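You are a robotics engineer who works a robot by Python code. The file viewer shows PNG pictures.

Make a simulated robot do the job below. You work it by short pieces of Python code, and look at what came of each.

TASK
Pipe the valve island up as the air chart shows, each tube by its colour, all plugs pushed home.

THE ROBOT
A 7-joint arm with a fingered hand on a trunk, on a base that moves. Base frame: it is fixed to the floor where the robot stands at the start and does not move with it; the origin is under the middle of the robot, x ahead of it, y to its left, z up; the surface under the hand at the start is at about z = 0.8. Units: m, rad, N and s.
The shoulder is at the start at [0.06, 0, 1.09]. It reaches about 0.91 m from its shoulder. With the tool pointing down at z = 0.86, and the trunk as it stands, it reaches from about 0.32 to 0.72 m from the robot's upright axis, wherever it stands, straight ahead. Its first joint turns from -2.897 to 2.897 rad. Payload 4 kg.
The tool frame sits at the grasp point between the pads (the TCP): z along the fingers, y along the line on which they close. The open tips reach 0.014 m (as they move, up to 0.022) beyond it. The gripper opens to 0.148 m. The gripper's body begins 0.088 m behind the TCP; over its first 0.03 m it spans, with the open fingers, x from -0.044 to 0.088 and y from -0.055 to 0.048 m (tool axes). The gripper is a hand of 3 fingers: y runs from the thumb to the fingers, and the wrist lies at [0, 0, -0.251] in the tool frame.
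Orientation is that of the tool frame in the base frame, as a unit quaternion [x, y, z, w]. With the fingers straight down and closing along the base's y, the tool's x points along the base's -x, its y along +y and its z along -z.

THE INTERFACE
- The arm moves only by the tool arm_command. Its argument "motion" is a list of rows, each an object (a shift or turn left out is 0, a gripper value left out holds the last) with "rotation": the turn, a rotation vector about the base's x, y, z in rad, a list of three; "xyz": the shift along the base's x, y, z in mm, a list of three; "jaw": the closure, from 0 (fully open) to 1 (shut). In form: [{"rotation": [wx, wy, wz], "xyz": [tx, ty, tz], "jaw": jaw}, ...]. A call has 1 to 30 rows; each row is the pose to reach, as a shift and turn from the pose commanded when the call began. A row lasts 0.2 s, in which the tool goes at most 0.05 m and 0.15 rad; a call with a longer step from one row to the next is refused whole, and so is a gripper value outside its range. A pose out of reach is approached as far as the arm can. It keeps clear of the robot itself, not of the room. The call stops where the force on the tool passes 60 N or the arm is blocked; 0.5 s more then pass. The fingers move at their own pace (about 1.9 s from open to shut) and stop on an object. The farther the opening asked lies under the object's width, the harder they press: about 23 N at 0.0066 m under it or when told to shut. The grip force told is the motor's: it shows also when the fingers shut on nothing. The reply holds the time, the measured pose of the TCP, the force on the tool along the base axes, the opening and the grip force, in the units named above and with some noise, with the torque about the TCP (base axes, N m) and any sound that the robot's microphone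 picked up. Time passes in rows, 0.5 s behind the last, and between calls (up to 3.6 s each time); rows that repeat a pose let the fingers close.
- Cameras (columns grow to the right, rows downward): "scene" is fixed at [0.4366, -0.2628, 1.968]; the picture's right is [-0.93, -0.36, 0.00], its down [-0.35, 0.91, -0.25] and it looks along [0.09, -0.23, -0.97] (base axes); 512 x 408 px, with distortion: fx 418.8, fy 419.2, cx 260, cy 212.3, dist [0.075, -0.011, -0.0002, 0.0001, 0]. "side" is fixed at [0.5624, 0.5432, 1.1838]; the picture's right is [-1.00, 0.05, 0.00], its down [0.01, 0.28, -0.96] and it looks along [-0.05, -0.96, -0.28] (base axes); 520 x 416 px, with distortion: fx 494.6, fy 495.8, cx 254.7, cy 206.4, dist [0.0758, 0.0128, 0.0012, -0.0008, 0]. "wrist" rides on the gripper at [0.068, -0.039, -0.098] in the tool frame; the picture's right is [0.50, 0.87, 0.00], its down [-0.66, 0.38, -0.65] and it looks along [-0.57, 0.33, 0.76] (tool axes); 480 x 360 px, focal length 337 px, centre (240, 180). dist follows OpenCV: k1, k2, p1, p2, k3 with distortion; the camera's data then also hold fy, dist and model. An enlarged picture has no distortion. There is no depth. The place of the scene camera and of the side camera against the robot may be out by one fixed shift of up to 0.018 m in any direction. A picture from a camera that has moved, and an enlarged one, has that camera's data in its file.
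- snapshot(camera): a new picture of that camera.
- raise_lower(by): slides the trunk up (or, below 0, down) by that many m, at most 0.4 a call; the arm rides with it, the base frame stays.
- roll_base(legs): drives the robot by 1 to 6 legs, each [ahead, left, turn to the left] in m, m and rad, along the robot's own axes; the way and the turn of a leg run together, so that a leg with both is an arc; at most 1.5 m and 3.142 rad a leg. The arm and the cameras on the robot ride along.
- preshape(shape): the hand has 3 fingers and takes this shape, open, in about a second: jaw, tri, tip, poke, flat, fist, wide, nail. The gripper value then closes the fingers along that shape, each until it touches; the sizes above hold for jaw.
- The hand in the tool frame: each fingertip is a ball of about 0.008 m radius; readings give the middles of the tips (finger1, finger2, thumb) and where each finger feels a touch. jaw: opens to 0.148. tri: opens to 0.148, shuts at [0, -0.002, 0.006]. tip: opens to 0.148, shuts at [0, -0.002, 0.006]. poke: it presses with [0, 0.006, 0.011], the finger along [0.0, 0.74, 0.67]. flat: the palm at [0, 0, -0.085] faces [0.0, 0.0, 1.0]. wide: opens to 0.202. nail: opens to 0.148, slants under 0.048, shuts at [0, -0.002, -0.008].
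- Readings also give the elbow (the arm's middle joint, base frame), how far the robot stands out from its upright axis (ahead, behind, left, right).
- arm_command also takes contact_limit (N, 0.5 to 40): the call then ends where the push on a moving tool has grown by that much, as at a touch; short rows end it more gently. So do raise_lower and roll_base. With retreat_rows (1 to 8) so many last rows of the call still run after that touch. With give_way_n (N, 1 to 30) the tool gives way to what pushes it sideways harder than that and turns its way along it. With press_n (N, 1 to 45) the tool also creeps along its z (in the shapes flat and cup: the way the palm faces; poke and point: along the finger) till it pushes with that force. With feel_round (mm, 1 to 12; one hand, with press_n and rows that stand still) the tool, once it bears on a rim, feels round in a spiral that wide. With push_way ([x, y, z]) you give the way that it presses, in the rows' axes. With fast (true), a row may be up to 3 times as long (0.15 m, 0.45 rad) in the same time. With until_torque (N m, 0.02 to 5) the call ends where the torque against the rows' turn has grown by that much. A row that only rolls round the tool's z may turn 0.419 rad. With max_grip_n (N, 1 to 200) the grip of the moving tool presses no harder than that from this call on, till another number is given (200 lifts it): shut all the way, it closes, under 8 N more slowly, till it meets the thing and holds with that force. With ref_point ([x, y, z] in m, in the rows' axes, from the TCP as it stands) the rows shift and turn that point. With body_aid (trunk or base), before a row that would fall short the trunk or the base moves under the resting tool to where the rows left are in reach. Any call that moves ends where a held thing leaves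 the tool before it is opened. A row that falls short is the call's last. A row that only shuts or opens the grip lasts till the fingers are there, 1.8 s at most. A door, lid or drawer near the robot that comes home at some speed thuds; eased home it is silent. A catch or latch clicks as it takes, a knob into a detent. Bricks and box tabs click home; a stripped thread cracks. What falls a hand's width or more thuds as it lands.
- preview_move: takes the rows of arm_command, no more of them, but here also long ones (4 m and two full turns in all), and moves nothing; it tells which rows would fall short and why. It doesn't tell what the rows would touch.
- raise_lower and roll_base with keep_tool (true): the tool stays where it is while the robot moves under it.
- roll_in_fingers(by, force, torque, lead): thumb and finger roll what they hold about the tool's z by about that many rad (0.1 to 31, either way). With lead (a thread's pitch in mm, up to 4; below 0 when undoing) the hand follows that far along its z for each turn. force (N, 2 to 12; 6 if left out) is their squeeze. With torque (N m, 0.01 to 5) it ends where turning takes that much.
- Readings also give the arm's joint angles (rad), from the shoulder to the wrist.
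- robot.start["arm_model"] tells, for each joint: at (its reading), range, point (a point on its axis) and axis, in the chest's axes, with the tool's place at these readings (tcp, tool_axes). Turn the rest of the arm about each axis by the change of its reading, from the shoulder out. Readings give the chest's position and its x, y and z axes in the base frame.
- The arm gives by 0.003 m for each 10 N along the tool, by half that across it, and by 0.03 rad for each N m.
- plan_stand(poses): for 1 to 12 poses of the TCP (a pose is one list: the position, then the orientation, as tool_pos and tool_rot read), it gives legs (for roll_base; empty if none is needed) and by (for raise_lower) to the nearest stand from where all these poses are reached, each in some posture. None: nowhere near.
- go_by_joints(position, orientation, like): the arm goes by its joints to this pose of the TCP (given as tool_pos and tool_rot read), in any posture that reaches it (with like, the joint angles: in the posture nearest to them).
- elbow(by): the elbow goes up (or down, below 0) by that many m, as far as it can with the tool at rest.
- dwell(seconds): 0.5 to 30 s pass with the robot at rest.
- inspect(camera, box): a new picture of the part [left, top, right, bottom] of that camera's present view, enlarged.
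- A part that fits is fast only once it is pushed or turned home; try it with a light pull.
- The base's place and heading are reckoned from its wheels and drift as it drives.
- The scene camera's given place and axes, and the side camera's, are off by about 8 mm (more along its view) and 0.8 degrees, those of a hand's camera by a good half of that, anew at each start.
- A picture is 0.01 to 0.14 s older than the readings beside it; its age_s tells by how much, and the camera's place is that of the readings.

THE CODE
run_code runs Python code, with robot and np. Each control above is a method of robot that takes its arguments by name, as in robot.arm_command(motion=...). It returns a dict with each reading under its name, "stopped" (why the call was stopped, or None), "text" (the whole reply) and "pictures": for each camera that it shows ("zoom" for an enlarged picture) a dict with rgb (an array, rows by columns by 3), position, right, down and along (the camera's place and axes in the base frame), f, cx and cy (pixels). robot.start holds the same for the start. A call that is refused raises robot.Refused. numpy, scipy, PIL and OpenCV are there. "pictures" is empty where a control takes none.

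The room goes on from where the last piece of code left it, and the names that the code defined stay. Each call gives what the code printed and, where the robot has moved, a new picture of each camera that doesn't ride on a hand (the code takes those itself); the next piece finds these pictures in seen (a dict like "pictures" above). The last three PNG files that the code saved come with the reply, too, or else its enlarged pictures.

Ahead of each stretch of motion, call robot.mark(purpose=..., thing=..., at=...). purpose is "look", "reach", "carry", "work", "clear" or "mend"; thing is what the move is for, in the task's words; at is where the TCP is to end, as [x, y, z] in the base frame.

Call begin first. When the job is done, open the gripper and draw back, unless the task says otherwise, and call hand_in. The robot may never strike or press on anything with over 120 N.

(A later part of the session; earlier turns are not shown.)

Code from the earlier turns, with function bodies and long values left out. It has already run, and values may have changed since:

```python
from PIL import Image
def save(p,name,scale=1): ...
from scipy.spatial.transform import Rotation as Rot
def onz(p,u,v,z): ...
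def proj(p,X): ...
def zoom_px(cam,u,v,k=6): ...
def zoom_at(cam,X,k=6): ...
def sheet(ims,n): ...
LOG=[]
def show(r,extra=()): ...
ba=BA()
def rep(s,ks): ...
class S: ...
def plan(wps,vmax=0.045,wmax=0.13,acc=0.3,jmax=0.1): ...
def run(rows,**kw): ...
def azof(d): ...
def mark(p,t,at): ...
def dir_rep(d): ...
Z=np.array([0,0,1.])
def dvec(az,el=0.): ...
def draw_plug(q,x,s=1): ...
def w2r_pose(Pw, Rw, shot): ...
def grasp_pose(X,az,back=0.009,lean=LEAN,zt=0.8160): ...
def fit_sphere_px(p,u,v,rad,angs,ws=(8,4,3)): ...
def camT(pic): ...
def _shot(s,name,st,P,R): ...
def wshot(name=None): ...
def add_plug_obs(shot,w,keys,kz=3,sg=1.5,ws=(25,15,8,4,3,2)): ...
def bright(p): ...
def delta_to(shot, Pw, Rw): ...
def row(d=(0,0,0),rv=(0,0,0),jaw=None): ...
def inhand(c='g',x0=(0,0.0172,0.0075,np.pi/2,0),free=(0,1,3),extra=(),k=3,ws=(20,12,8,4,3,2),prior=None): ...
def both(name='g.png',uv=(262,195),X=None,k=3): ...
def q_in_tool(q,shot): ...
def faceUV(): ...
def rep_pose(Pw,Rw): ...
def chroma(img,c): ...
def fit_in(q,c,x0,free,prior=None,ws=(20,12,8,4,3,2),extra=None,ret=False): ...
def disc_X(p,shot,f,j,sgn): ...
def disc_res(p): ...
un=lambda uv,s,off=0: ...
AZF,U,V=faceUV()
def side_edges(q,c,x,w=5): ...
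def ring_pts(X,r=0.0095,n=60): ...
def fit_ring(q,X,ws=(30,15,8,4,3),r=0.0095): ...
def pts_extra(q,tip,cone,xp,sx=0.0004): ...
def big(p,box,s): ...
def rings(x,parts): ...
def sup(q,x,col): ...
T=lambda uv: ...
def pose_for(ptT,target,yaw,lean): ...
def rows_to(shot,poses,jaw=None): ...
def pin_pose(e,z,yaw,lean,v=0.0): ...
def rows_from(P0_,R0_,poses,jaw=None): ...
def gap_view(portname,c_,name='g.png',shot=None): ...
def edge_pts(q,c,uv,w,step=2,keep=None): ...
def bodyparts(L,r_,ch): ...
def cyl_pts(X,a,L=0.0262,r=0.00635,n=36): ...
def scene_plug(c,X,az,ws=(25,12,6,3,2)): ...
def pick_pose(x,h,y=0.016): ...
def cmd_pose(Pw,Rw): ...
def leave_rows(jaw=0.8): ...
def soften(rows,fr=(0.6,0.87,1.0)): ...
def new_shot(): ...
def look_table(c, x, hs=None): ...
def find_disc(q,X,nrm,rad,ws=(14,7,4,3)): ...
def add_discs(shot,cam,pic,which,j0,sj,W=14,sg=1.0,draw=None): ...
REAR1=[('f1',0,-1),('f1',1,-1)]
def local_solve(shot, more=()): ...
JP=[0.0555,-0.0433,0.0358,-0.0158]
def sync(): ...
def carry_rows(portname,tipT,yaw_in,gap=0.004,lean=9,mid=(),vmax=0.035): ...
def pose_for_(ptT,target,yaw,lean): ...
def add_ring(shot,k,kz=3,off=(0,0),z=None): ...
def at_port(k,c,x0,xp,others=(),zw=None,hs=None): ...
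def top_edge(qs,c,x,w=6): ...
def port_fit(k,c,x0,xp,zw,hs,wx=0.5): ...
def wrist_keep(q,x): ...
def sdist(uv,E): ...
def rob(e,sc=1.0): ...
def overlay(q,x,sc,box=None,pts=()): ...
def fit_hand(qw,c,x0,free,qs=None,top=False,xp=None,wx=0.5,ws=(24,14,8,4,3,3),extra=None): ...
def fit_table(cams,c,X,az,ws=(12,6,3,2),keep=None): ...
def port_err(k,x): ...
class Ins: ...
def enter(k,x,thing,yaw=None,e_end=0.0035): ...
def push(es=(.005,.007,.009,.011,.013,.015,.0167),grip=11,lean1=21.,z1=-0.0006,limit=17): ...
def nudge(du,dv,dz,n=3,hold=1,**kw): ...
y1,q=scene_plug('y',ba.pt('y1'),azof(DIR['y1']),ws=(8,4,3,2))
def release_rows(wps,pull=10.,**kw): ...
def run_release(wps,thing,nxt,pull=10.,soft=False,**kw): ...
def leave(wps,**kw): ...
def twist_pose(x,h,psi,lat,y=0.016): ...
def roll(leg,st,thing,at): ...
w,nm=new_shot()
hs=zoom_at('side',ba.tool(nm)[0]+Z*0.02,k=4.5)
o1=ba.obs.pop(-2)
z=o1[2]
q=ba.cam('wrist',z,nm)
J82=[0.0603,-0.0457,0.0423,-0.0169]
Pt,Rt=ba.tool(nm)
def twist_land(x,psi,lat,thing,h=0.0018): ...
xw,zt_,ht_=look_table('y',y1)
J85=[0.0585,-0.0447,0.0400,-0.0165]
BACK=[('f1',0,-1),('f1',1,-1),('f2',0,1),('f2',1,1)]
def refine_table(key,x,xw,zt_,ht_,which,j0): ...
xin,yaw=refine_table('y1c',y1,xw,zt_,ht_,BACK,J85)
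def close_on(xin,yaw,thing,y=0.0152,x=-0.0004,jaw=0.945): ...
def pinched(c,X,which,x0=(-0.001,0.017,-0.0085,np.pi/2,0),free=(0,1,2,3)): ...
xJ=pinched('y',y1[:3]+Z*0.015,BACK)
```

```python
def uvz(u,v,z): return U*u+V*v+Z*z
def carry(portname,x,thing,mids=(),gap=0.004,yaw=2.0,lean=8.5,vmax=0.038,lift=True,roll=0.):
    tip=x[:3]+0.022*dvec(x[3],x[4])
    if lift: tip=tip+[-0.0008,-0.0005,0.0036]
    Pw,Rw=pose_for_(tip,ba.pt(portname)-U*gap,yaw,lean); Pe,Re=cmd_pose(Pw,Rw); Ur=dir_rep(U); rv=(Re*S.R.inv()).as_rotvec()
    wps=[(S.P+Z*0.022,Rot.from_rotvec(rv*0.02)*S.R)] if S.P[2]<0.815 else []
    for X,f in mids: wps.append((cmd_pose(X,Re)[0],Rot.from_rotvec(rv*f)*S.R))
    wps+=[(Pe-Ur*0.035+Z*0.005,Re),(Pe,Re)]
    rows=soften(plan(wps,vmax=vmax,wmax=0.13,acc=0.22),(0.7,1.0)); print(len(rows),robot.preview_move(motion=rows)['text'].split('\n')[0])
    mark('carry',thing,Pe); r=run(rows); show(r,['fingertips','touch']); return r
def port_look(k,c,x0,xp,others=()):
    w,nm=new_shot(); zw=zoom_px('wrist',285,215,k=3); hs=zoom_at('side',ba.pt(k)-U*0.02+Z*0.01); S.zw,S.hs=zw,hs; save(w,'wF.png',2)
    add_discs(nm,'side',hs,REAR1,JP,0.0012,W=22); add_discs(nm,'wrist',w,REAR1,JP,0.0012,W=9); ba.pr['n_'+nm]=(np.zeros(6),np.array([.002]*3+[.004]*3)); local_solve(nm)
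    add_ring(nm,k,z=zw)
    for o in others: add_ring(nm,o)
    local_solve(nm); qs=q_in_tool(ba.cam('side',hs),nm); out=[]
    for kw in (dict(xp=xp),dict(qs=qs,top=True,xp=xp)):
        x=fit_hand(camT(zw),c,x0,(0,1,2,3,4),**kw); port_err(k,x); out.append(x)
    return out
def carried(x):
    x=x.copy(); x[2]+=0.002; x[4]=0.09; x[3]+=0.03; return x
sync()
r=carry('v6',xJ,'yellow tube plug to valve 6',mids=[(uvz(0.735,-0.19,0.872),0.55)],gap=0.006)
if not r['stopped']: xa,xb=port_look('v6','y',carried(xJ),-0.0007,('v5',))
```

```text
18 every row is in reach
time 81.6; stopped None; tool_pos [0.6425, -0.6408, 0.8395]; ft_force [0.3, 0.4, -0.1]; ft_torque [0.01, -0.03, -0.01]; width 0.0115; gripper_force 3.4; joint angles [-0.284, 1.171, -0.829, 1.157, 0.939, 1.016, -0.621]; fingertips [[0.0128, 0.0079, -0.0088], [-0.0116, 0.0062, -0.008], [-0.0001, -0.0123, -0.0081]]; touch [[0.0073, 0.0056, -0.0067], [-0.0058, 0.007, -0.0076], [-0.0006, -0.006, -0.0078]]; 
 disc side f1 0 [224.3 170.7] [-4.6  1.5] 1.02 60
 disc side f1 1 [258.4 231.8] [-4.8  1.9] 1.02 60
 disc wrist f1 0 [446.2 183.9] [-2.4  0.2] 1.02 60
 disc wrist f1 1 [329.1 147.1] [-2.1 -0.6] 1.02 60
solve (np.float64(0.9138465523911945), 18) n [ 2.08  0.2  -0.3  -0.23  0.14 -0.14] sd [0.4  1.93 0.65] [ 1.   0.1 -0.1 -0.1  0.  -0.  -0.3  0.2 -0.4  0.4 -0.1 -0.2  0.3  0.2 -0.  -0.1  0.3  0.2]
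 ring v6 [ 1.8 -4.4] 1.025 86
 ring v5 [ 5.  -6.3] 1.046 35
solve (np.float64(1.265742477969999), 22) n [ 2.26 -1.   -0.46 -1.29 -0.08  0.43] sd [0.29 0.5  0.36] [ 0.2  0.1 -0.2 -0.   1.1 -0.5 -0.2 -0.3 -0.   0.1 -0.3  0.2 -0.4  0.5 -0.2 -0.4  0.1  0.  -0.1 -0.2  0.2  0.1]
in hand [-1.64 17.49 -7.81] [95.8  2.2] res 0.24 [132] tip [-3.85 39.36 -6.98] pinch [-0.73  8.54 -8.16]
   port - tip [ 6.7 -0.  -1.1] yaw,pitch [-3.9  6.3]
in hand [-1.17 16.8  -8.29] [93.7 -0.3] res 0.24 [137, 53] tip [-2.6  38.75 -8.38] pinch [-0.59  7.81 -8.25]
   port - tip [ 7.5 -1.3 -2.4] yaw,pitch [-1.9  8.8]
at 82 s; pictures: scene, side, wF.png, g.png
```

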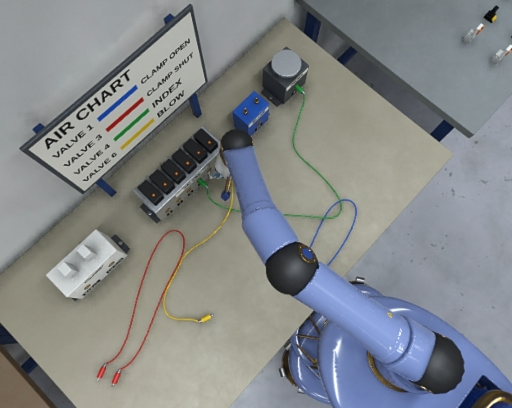

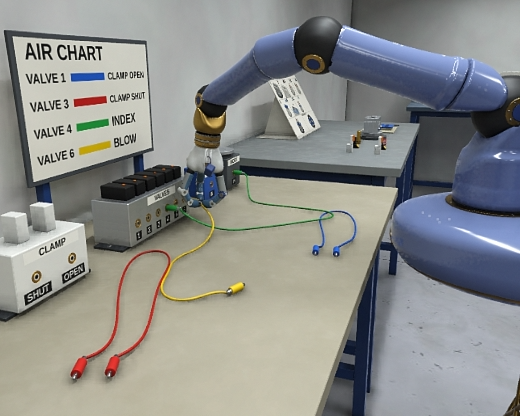

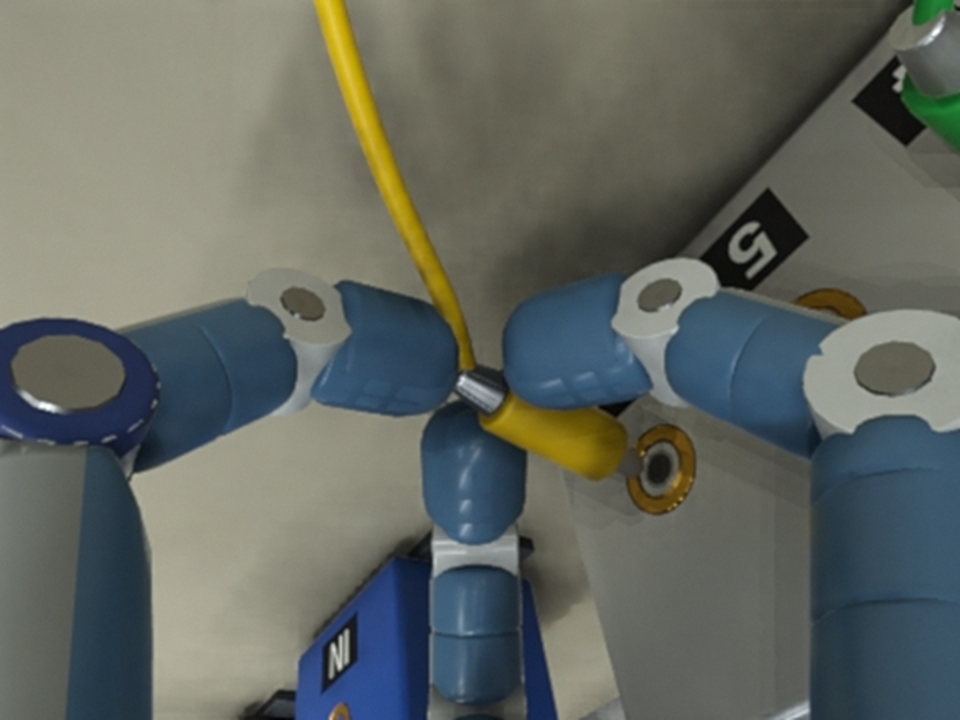

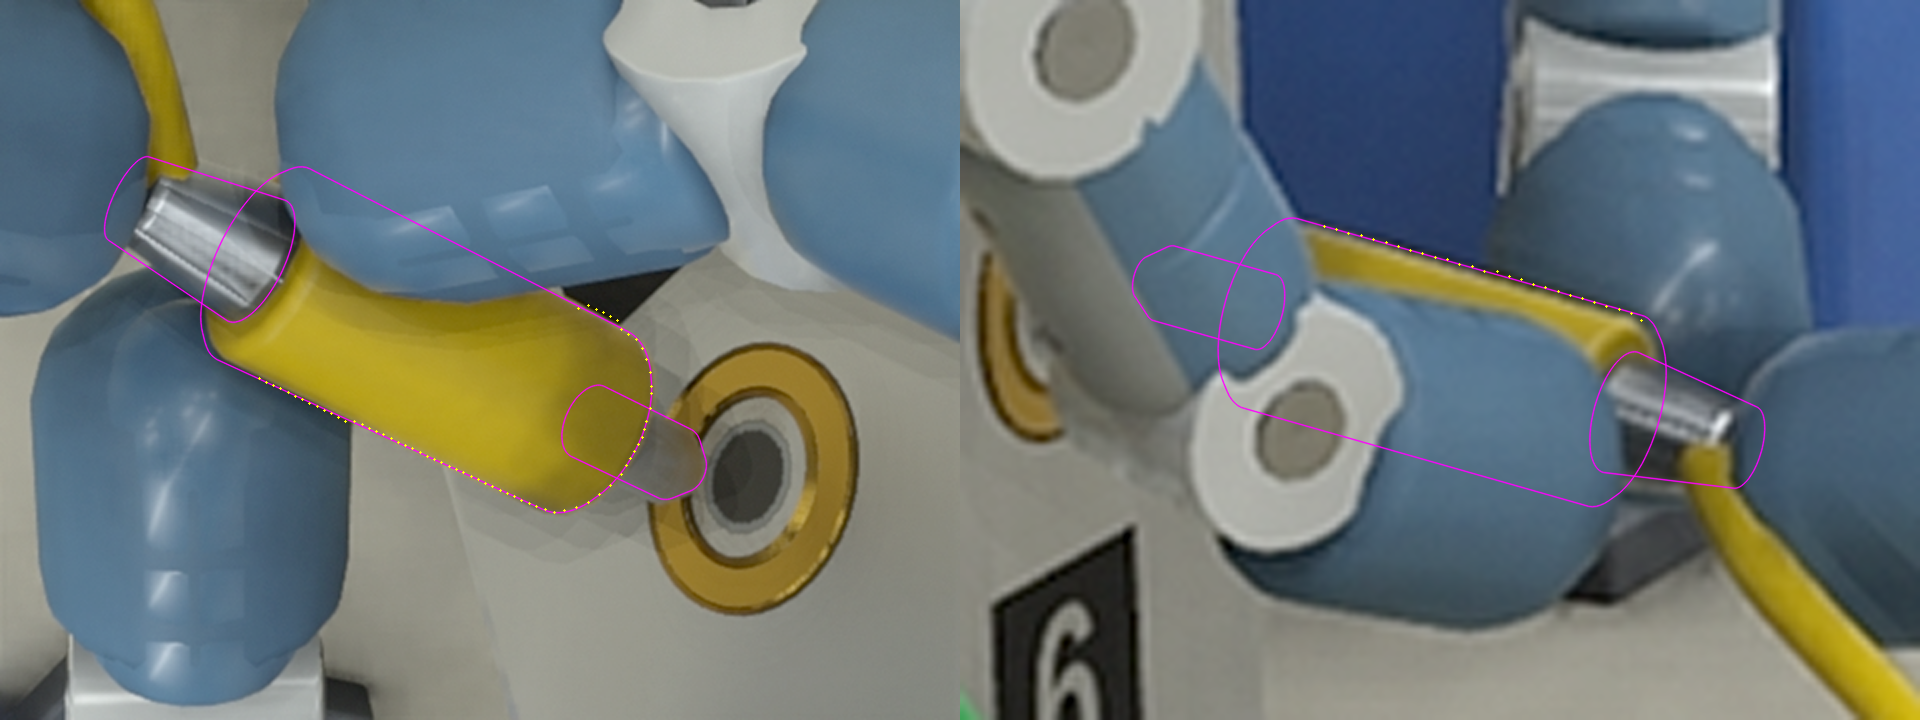

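```python
import inspect as _i
def enter(k,x,thing,yaw=None,e_end=0.0035,dl=(0,0.2,0.4,0.6)):
    Ins.k=k; Ins.port=ba.pt(k); a=dvec(x[3],x[4]); Ins.tip=x[:3]+0.022*a; Ins.pin=x[:3]-0.010*a; Ins.thing=thing
    Pt,Rt=ba.tool(S.shot); yv=Rt.apply([0,1,0]); Ins.yaw=np.degrees(np.arctan2(yv@V,yv@U)) if yaw is None else yaw; lean=np.degrees(np.arcsin(yv[2]))
    u0=(Pt+Rt.apply(Ins.tip)-Ins.port)@U
    us=[min(u0+0.002,-0.0015),-0.0005,0.0015,e_end]
    ps=[pose_for_(Ins.tip,Ins.port+U*u+Z*0.0001,Ins.yaw,lean+dl[i]) for i,u in enumerate(us)]
    rows=rows_from(Pt,Rt,ps); print(np.round([q_['xyz'] for q_ in rows],1).tolist()); Ins.P,Ins.R=ps[-1]; Ins.lean=lean+dl[-1]
    mark('work',thing,S.P+np.array(rows[-1]['xyz'])/1000)
    r=run(rows,contact_limit=4); show(r,['touch'])
    w,nm=new_shot(); z=zoom_px('wrist',312,222,k=5); z2=zoom_px('wrist',275,205,k=2.4)
    Image.fromarray(sheet([big(z,(0,0,480,360),2),big(z2,(0,0,480,360),2)],2)).save('g.png'); return r
x=(xa+xb)/2; port_err('v6',x)
r=enter('v6',x,'yellow tube plug into valve 6',yaw=0.5,dl=(-1,-1.5,-1.2,-0.8))
```

```text
port - tip [ 7.1 -0.7 -1.8] yaw,pitch [-2.9  7.5]
[[1.8, -0.5, -1.0], [5.9, -2.3, -0.7], [7.8, -3.1, -0.9], [9.7, -3.9, -1.2]]
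time 82.8; stopped None; tool_pos [0.6518, -0.6452, 0.8375]; ft_force [-3.5, 3.2, -1.3]; ft_torque [-0.01, -0.02, 0.01]; width 0.0115; gripper_force 3.9; joint angles [-0.255, 1.211, -0.833, 1.059, 0.925, 1.066, -0.553]; touch [[0.0069, 0.0047, -0.0075], [-0.006, 0.0063, -0.0075], [-0.0012, -0.0068, -0.0078]];
at 83 s; pictures: scene, side, g.png
```

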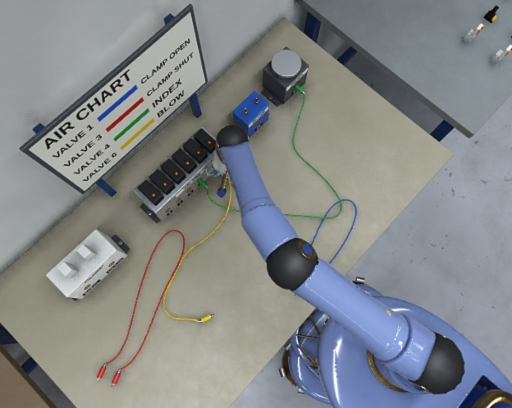

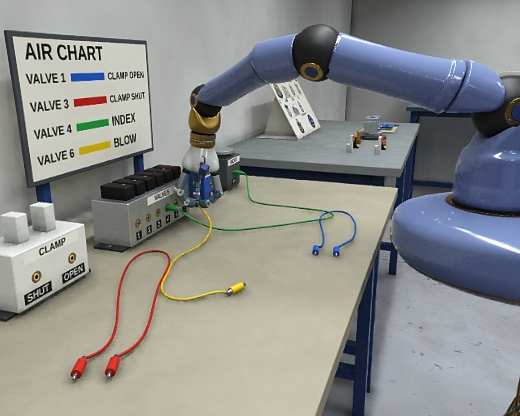

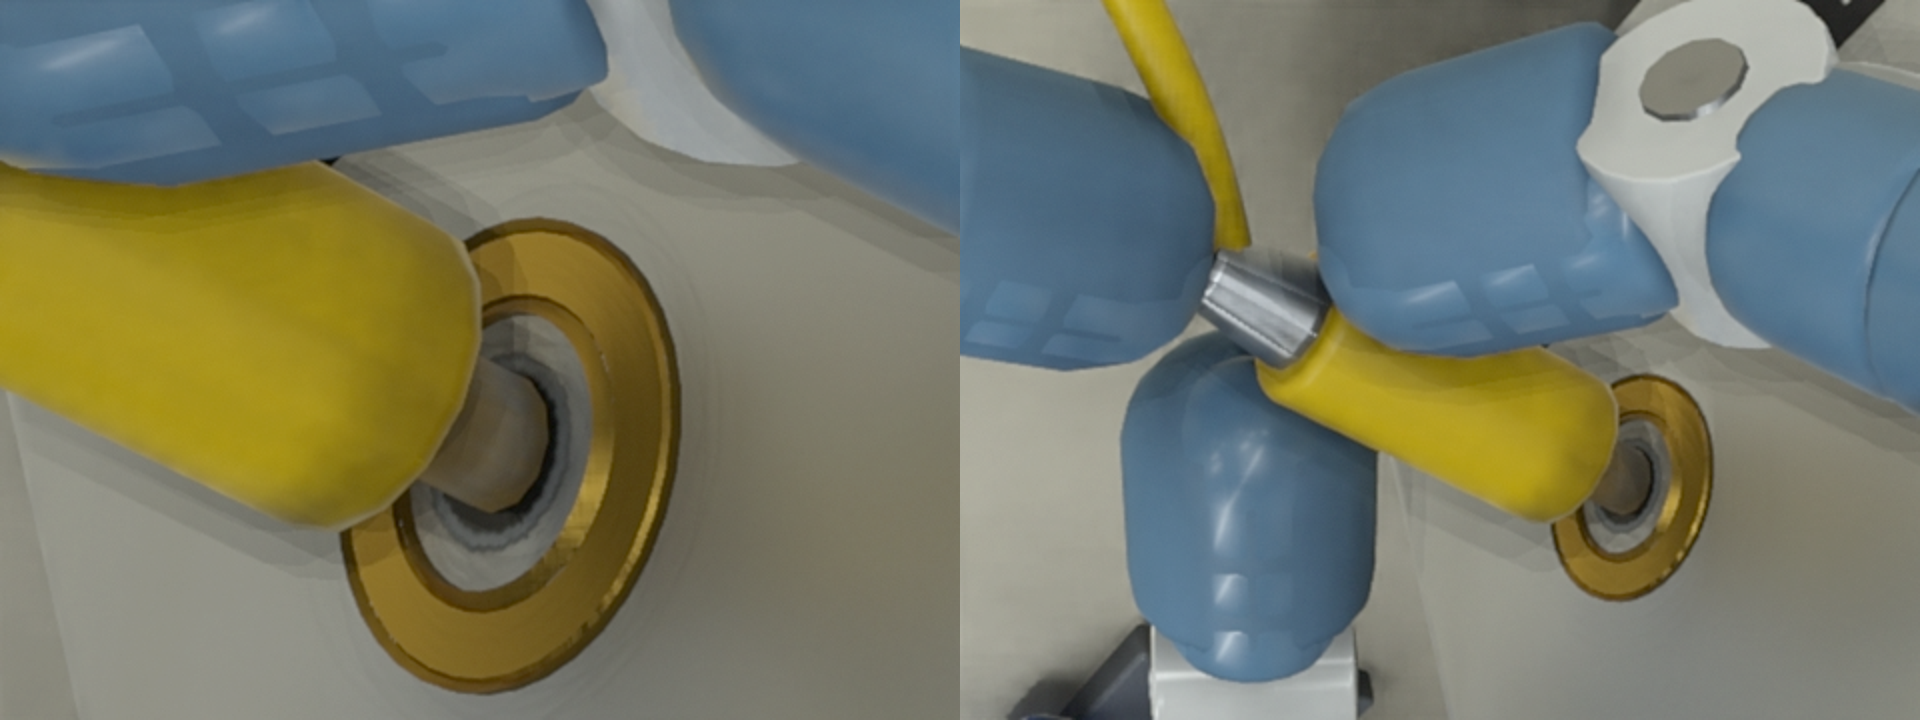

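```python
for r_ in LOG[-14:]:
    f=np.array(r_['ft_force']); print(r_['time'],r_['stopped'],np.round([f@dir_rep(U),f@dir_rep(V),f[2]],1))
xa2,xb2=port_look('v6','y',x,-0.0007,())
print(xa2*[1000,1000,1000,57.3,57.3],xb2*[1000,1000,1000,57.3,57.3])
zz=zoom_px('wrist',325,232,k=6); save(zz,'a.png',2)
hs=zoom_at('side',ba.pt('v6')-U*0.012); save(hs,'b.png',2)
```

```text
55.6 None [0.1 0.8 0. ]
57.3 None [0.  0.4 0.9]
58.3 stopped in row 3: the held thing left the tool; the commanded pose is now the measured one [-0.3 -0.7 -0.8]
63.0 None [ 0.1  0.  -0.1]
64.2 None [-2.1 -0.1  0.7]
66.0 None [-18.1  -0.7   0.5]
66.8 None [-10.6   0.4   0.1]
67.7 None [-0.8  0.8 -1. ]
71.4 None [0.5 1.1 0.4]
73.3 None [ 0.3 -0.3  0. ]
75.7 None [0.1 0.2 1.2]
77.5 None [-0.7  0.   3.2]
81.6 None [ 0.1  0.5 -0.1]
82.8 None [-4.5  1.6 -1.3]
 disc side f1 0 [199.6 170.2] [-0.7 -1.5] 1.03 60
 disc side f1 1 [236.1 231.3] [-0.4 -1.1] 1.03 60
 disc wrist f1 0 [444.7 182.9] [-4.  -0.7] 1.02 60
 disc wrist f1 1 [327.1 146. ] [-4.1 -1.7] 1.01 60
solve (np.float64(1.6553906329758252), 18) n [ 0.69 -0.33  1.17 -0.12  0.02 -0.03] sd [0.41 1.94 0.66] [ 0.3 -0.2  0.6 -0.   0.  -0.  -0.4  0.5 -0.7  0.9 -0.1 -0.3  0.1  0.4  0.  -0.1  0.5  0.7]
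 ring v6 [-3.2  2. ] 1.017 69
solve (np.float64(1.8246063648453612), 20) n [ 0.72  0.41  1.4  -0.39 -0.26  0.74] sd [0.36 0.87 0.52] [ 0.3  0.   0.4  0.2  0.7 -0.1 -0.1  0.2 -0.5  0.5 -0.7  0.9 -0.2 -0.4 -0.   0.4 -0.1 -0.1  0.5  0.7]
in hand [-1.39 16.17 -7.68] [94.8  1.5] res 0.27 [135] tip [-3.25 38.08 -7.09] pinch [-0.64  7.2  -7.92]
   port - tip [-1.2 -0.4 -0. ] yaw,pitch [-4.2  6.1]
in hand [-1.38 16.15 -7.69] [94.8  1.4] res 0.31 [135, 55] tip [-3.21 38.07 -7.14] pinch [-0.64  7.18 -7.91]
   port - tip [-1.2 -0.4 -0.1] yaw,pitch [-4.1  6.3]
[-1.3942 16.1678 -7.6787 94.8393  1.5283] [-1.3836 16.1485 -7.6884 94.7694  1.4221]
at 83 s; pictures: g.png, a.png, b.png
```

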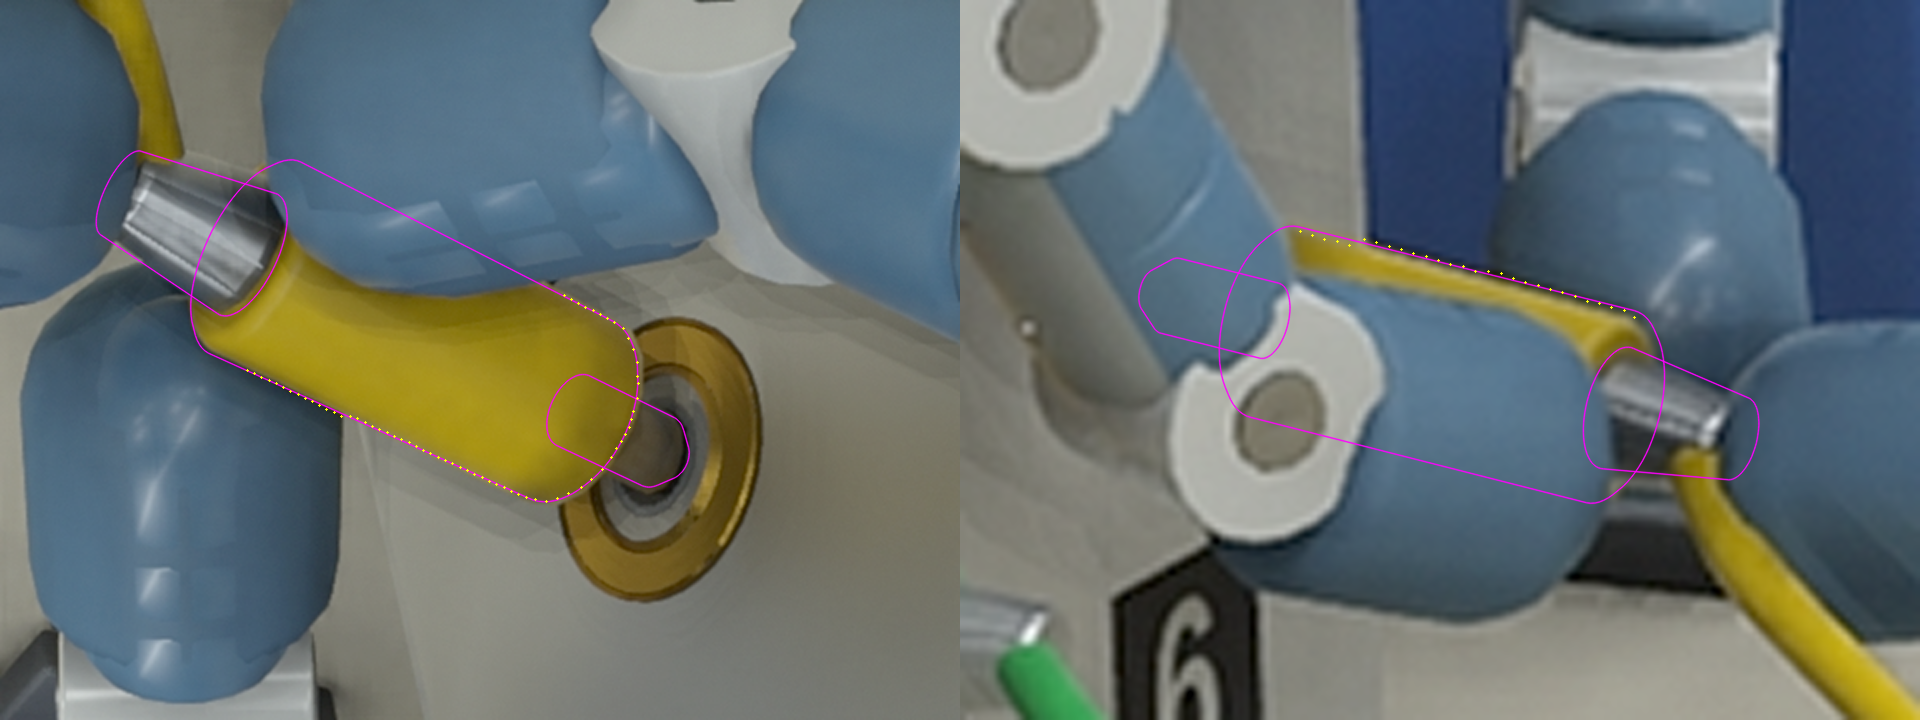

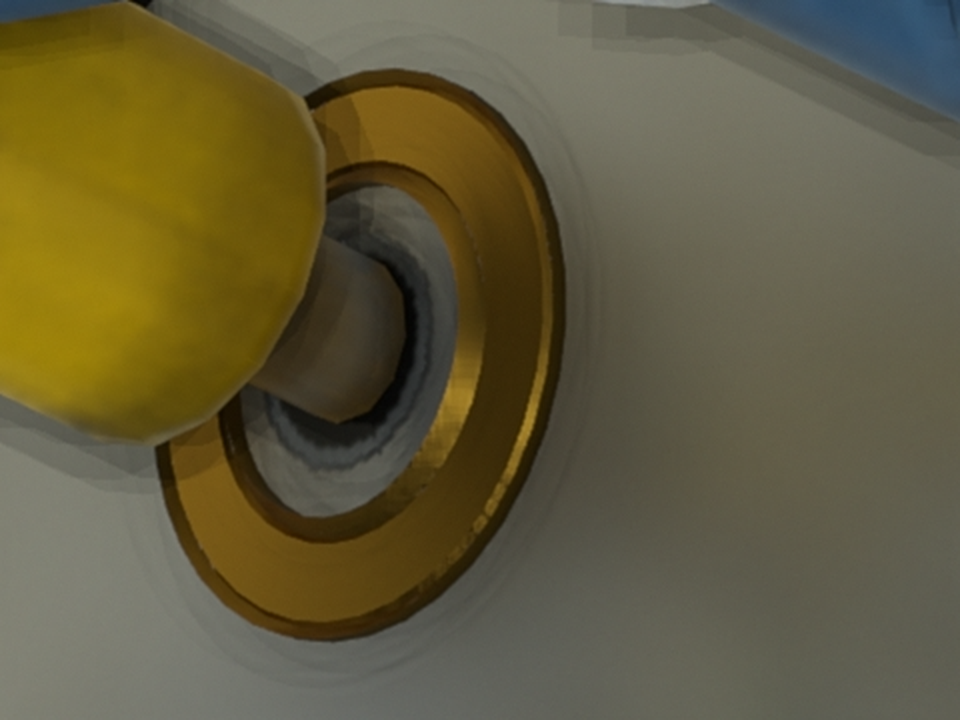

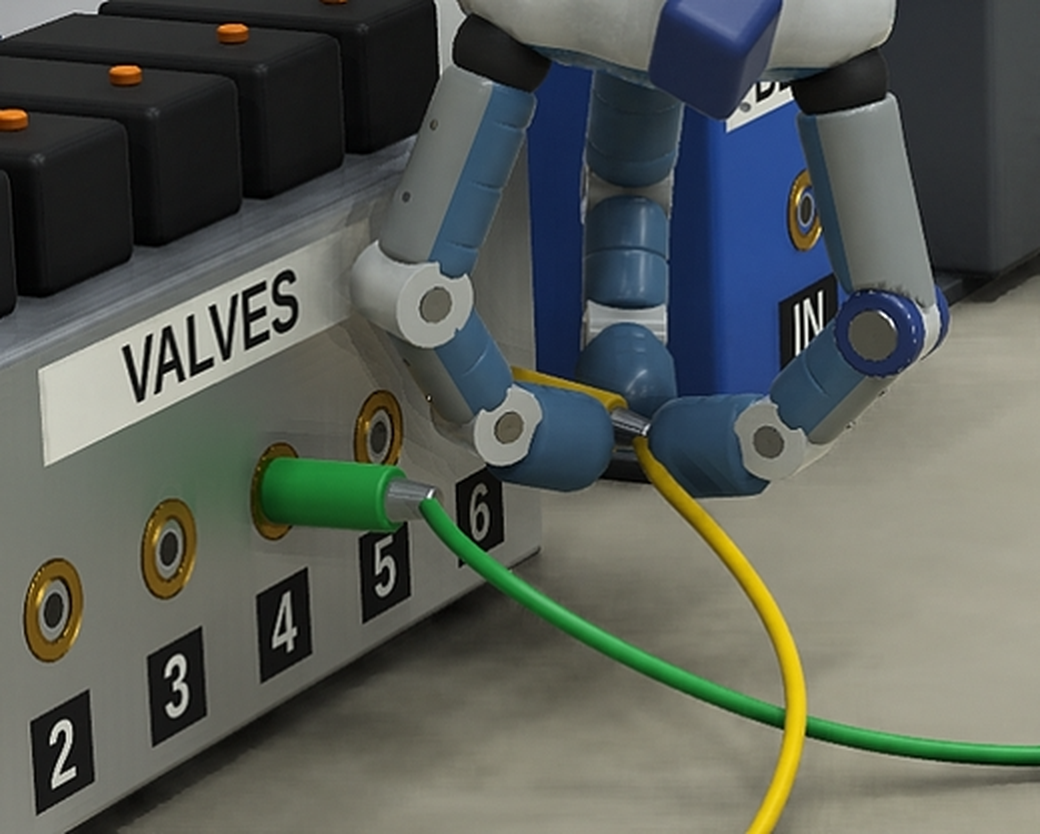

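```python
def push(es=(.004,.0052,.007,.009,.011,.013,.015,.0167),gs=(0.45,0.8,1),grip=11,lean1=21.,z1=0.0024,v1=0.,yaw1=None,limit=17):
    o=(Ins.P+Ins.R.apply(Ins.pin)-Ins.port)@np.c_[U,V,Z]; e0=o[0]+0.032; ps=[]; yaw1=Ins.yaw if yaw1 is None else yaw1
    for i,e in enumerate(es):
        f=max(0,(e-e0)/(es[-1]-e0)); g=gs[i] if i<len(gs) else 1
        ps.append(pose_for_(Ins.pin,Ins.port+U*(e-0.032)+V*(o[1]*(1-g)+v1*g)+Z*(o[2]*(1-g)+z1*g*(0.6+0.4*f)),Ins.yaw*(1-g)+yaw1*g,Ins.lean+(lean1-Ins.lean)*f**0.9))
    rows=rows_from(Ins.P,Ins.R,ps,jaw=1.0); print(np.round(o*1000,1),np.round([q_['xyz'] for q_ in rows],1).tolist())
    mark('work',Ins.thing,S.P+np.array(rows[-1]['xyz'])/1000)
    r=run(rows,contact_limit=limit,max_grip_n=grip); Ins.P,Ins.R=ps[-1]; Ins.lean=lean1; Ins.yaw=yaw1; show(r,['fingertips','touch']); print([l for l in r['text'].split('\n') if 'heard' in l])
    gap_view(Ins.k,None); return r
print((Ins.P+Ins.R.apply(Ins.pin)-Ins.port)@np.c_[U,V,Z]*1000, Ins.pin, Ins.lean)
Pt,Rt=ba.tool(S.shot); print((Pt-Ins.P)@np.c_[U,V,Z]*1000)
r=push(yaw1=3.5,v1=0.0003,limit=14)
```

```text
[-28.1883   2.3727  -3.6714] [-0.0006  0.0072 -0.0082] 7.759725355061707
[-1.373   0.3558  0.6507]
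[-28.2   2.4  -3.7] [[-0.2, -1.1, 2.3], [0.8, -2.4, 4.0], [2.6, -3.6, 5.0], [4.7, -4.5, 4.9], [6.9, -5.4, 4.9], [9.0, -6.3, 4.9], [11.2, -7.2, 4.9], [13.0, -8.0, 4.9]]
time 85.2; stopped stopped in row 8: the force on the tool changed by as much as was asked; the commanded pose now lies on the row's line, as far along as the tool got; tool_pos [0.659, -0.651, 0.8424]; ft_force [-7.0, 2.8, -0.7]; ft_torque [0.02, 0.02, 0.02]; width 0.0116; gripper_force 10.7; joint angles [-0.283, 1.091, -0.756, 1.318, 1.087, 0.784, -0.843]; fingertips [[0.0116, 0.004, -0.009], [-0.0108, 0.0035, -0.0095], [0.0007, -0.0123, -0.0094]]; touch [[0.0066, 0.0038, -0.0064], [-0.0045, 0.0045, -0.0061], [0.0002, -0.0064, -0.0081]]; 
['heard: snap']
ring [-33.1 -25.2] 1.03
at 85 s; pictures: scene, side, g.png
```

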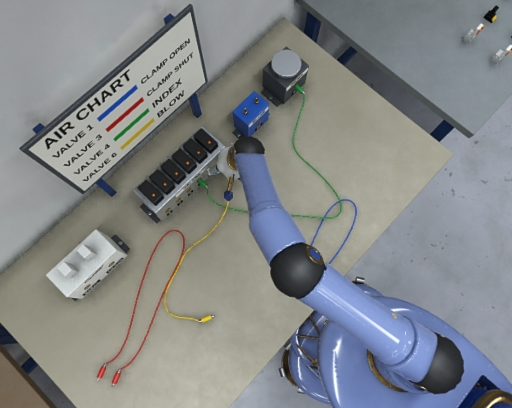

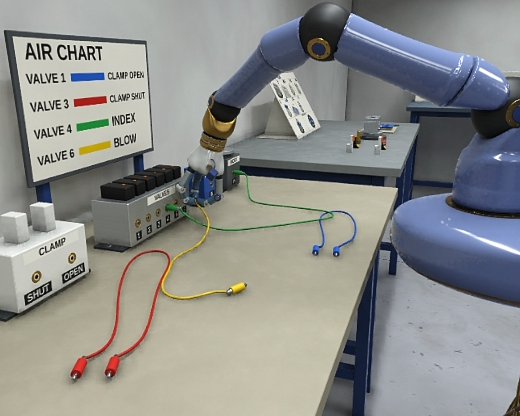

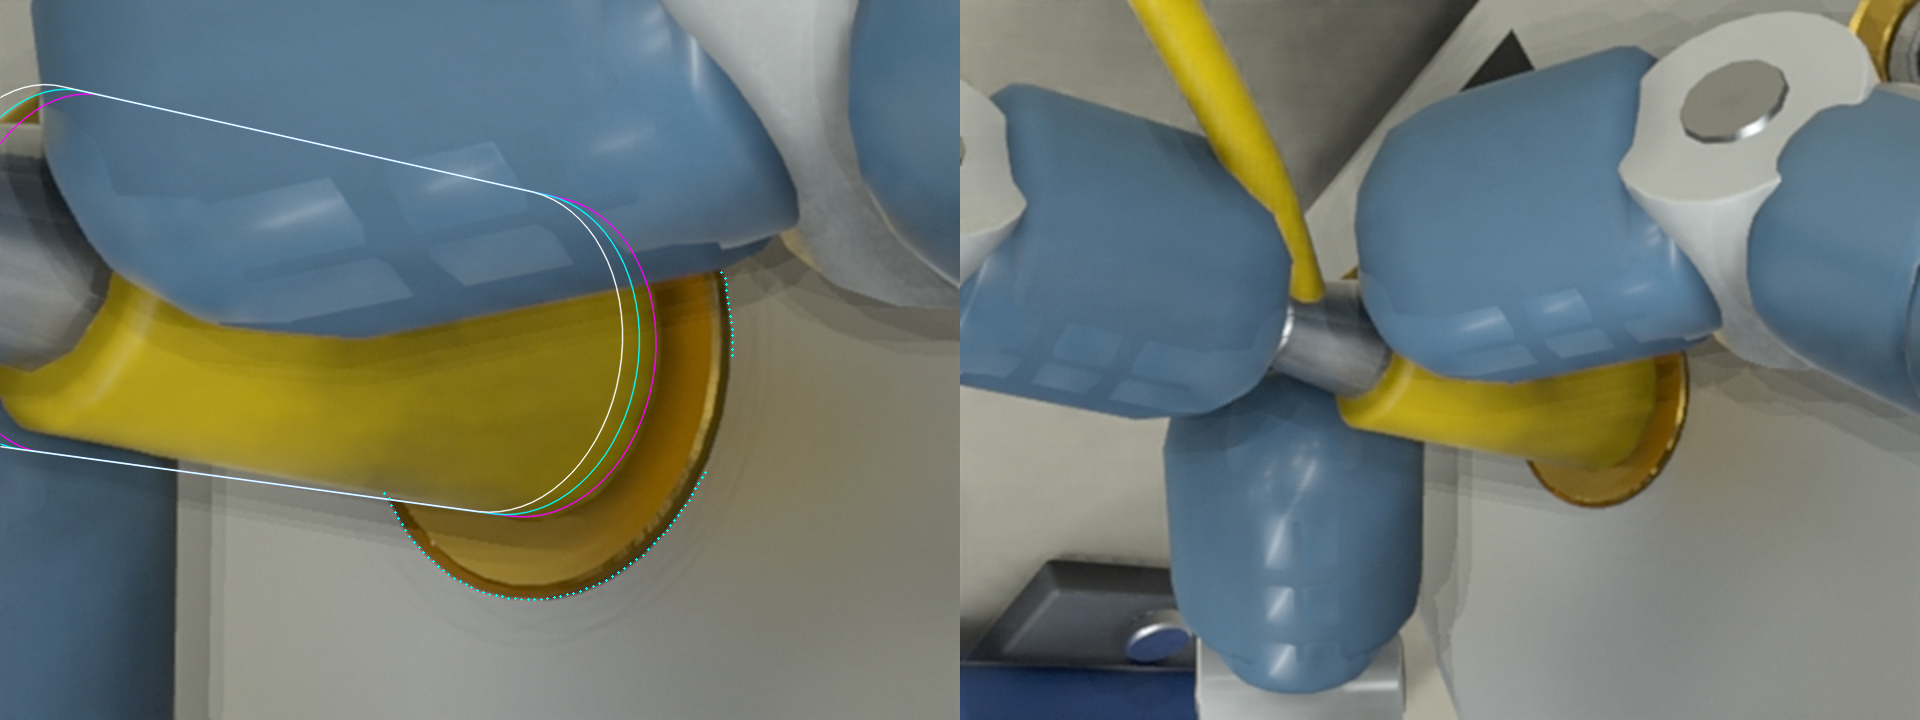

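```python
r=run_release([],'yellow tube plug in valve 6',None,pull=7.)
f=np.array(r['ft_force']); print(f@dir_rep(U))
z=zoom_px('scene',206,318,k=6); save(z,'a.png',2)
hs=zoom_px('side',236,289,k=6); save(hs,'b.png',2)
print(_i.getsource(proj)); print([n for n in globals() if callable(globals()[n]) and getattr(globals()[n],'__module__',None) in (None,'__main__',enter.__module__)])
```

```text
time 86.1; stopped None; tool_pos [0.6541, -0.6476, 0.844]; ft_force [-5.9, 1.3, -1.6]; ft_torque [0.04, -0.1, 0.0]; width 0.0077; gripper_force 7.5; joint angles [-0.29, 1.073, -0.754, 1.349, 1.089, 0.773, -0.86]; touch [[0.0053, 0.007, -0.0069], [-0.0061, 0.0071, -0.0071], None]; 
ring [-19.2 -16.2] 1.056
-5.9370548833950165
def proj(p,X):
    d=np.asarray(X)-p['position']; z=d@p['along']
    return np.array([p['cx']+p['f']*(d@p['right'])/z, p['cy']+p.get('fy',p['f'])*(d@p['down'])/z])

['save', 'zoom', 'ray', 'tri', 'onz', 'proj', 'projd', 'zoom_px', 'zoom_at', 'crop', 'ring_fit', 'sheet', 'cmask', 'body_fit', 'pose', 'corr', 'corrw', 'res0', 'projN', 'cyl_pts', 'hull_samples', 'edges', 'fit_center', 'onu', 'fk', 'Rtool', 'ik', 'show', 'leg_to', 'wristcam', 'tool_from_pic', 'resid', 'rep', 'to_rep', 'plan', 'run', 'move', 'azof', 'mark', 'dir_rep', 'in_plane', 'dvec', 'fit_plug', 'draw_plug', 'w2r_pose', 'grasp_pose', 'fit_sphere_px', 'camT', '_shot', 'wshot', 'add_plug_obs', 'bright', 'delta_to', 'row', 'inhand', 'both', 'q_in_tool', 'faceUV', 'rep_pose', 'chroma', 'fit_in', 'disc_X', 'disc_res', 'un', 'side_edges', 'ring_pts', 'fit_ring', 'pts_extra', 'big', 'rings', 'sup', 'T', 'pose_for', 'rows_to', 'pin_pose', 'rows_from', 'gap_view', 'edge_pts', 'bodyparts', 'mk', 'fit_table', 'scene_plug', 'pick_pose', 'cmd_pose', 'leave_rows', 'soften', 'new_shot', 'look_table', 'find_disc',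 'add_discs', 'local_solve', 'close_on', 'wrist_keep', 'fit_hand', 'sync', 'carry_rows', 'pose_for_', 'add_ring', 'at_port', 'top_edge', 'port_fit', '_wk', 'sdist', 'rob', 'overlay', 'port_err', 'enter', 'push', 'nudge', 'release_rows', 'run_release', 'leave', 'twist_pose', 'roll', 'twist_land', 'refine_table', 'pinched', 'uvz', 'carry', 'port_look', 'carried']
at 86 s; pictures: scene, side, gap.png, a.png, b.png
```

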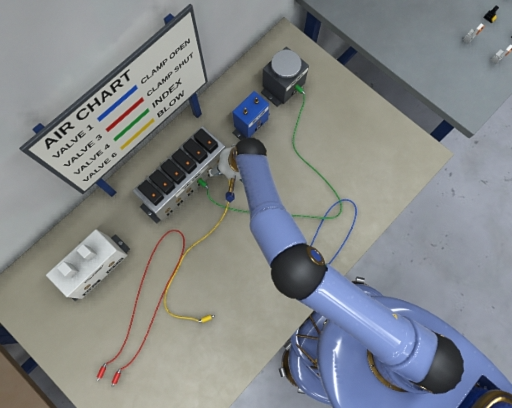

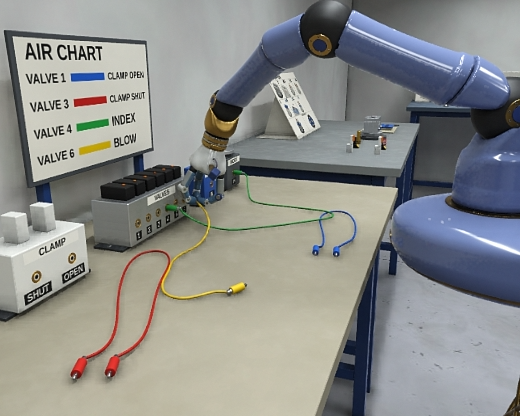

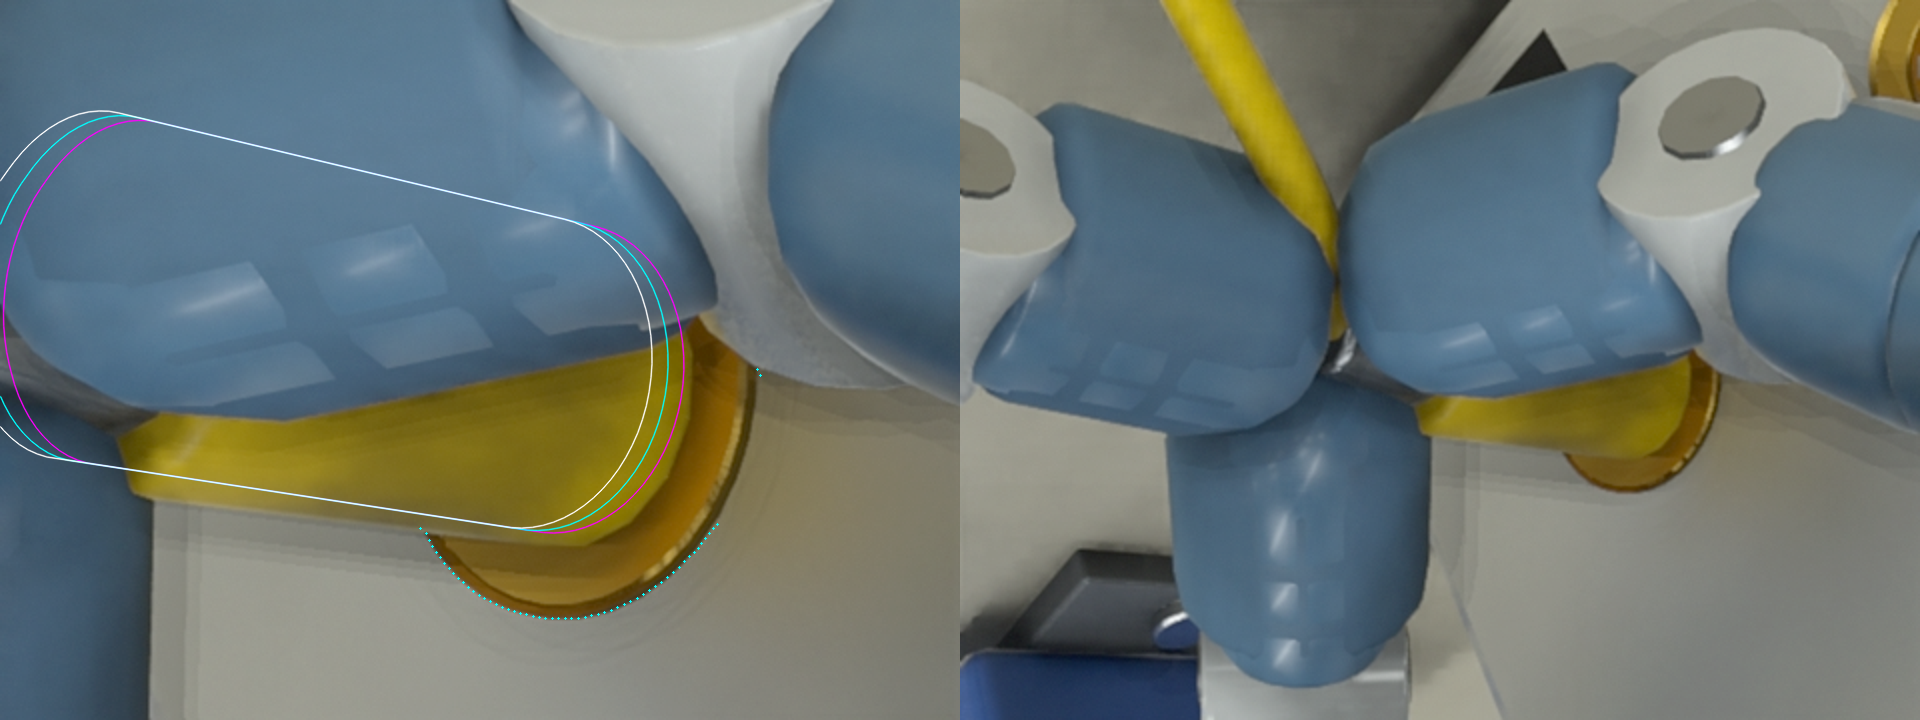

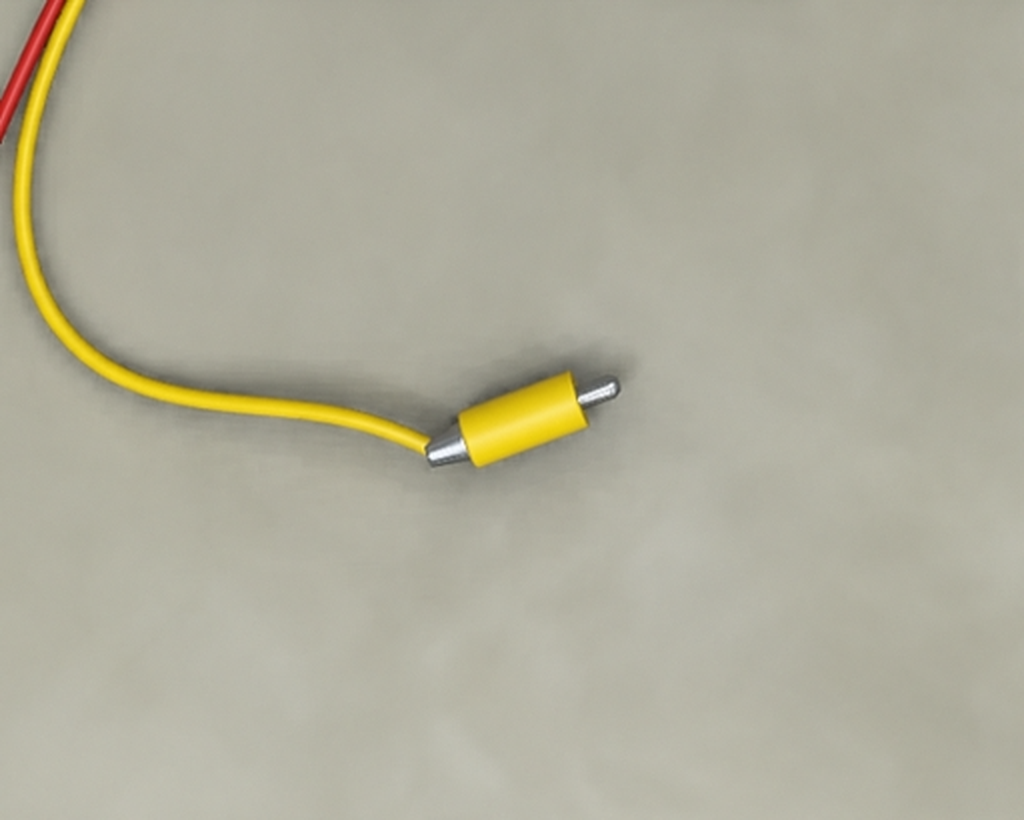

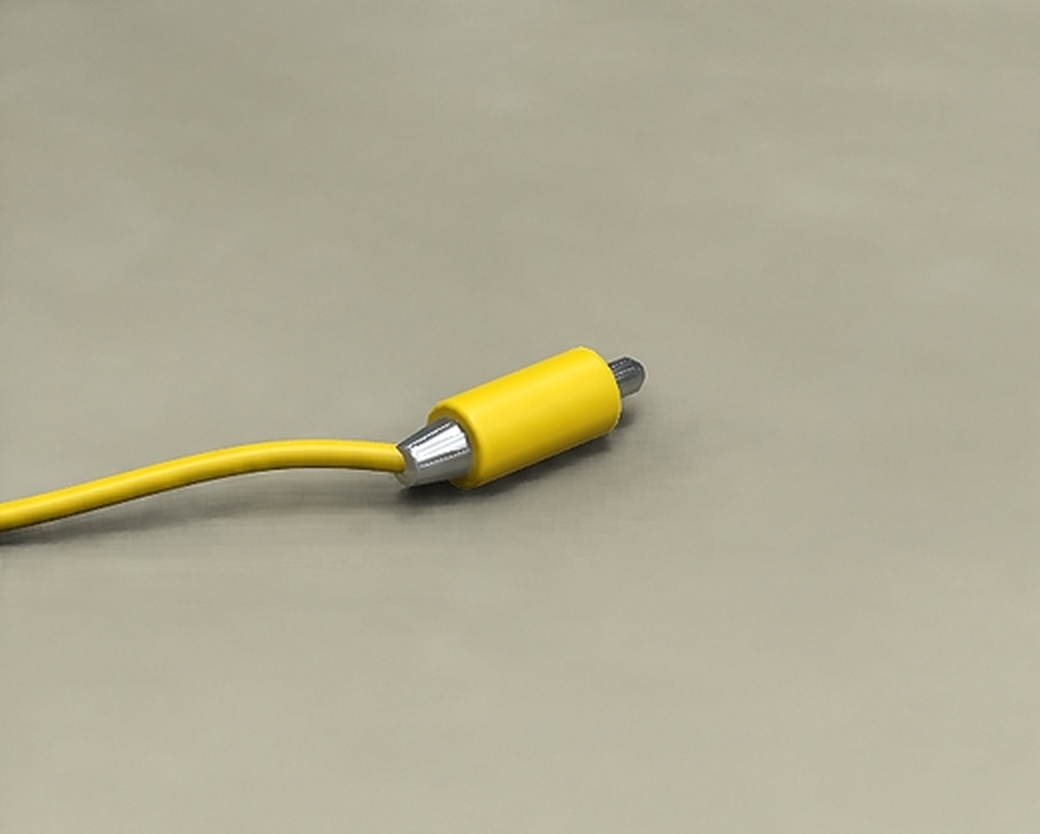

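```python
qz=ba.cam('scene',z); X=onz(qz,524/2,420/2,ba.p['zplug'][0]) if True else None
print(X)
x,q=scene_plug('y',X,np.radians(-136)); qs=ba.cam('side',zoom_at('side',x[:3])); x2=fit_table([q,qs],'y',x[:3],x[3])
Image.fromarray(sheet([draw_plug(q,x2,1.5),draw_plug(qs,x2,1.5)],2)).save('g.png')
print('uv',x2[:3]@U,x2[:3]@V)
Pe,Re=cmd_pose(*pick_pose(x2,0.003)); print(S.P,Pe,np.degrees((Re*S.R.inv()).as_rotvec()))
rv=(Re*S.R.inv()).as_rotvec()
rows=leave([(S.P*0.75+Pe*0.25+Z*0.065,Rot.from_rotvec(rv*0.2)*S.R,0.8),(Pe+Z*0.045,Re,0.8),(Pe,Re,0.8)]); print(len(rows),robot.preview_move(motion=soften(rows)[:30])['text'])
```

```text
[ 0.555  -0.2315  0.8079]
plug [ 0.5558 -0.2316  0.8079] moved [ 0.7 -0.1] az -138.7 res 0.13 153
plug [ 0.5557 -0.2318  0.8079] moved [-0.1 -0.2] az -138.8 res 0.27 305
uv 0.6021046656591892 -0.001159290150432208
[ 0.6526 -0.6483  0.8424] [ 0.5763 -0.2379  0.8032] [  23.4186    4.6791 -118.6777]
23 every row is in reach
fingertips at the last pose, as now bent (base frame): [[0.582, -0.248, 0.814], [0.571, -0.233, 0.815], [0.585, -0.232, 0.815]]
at 86 s; pictures: scene, side, g.png
```

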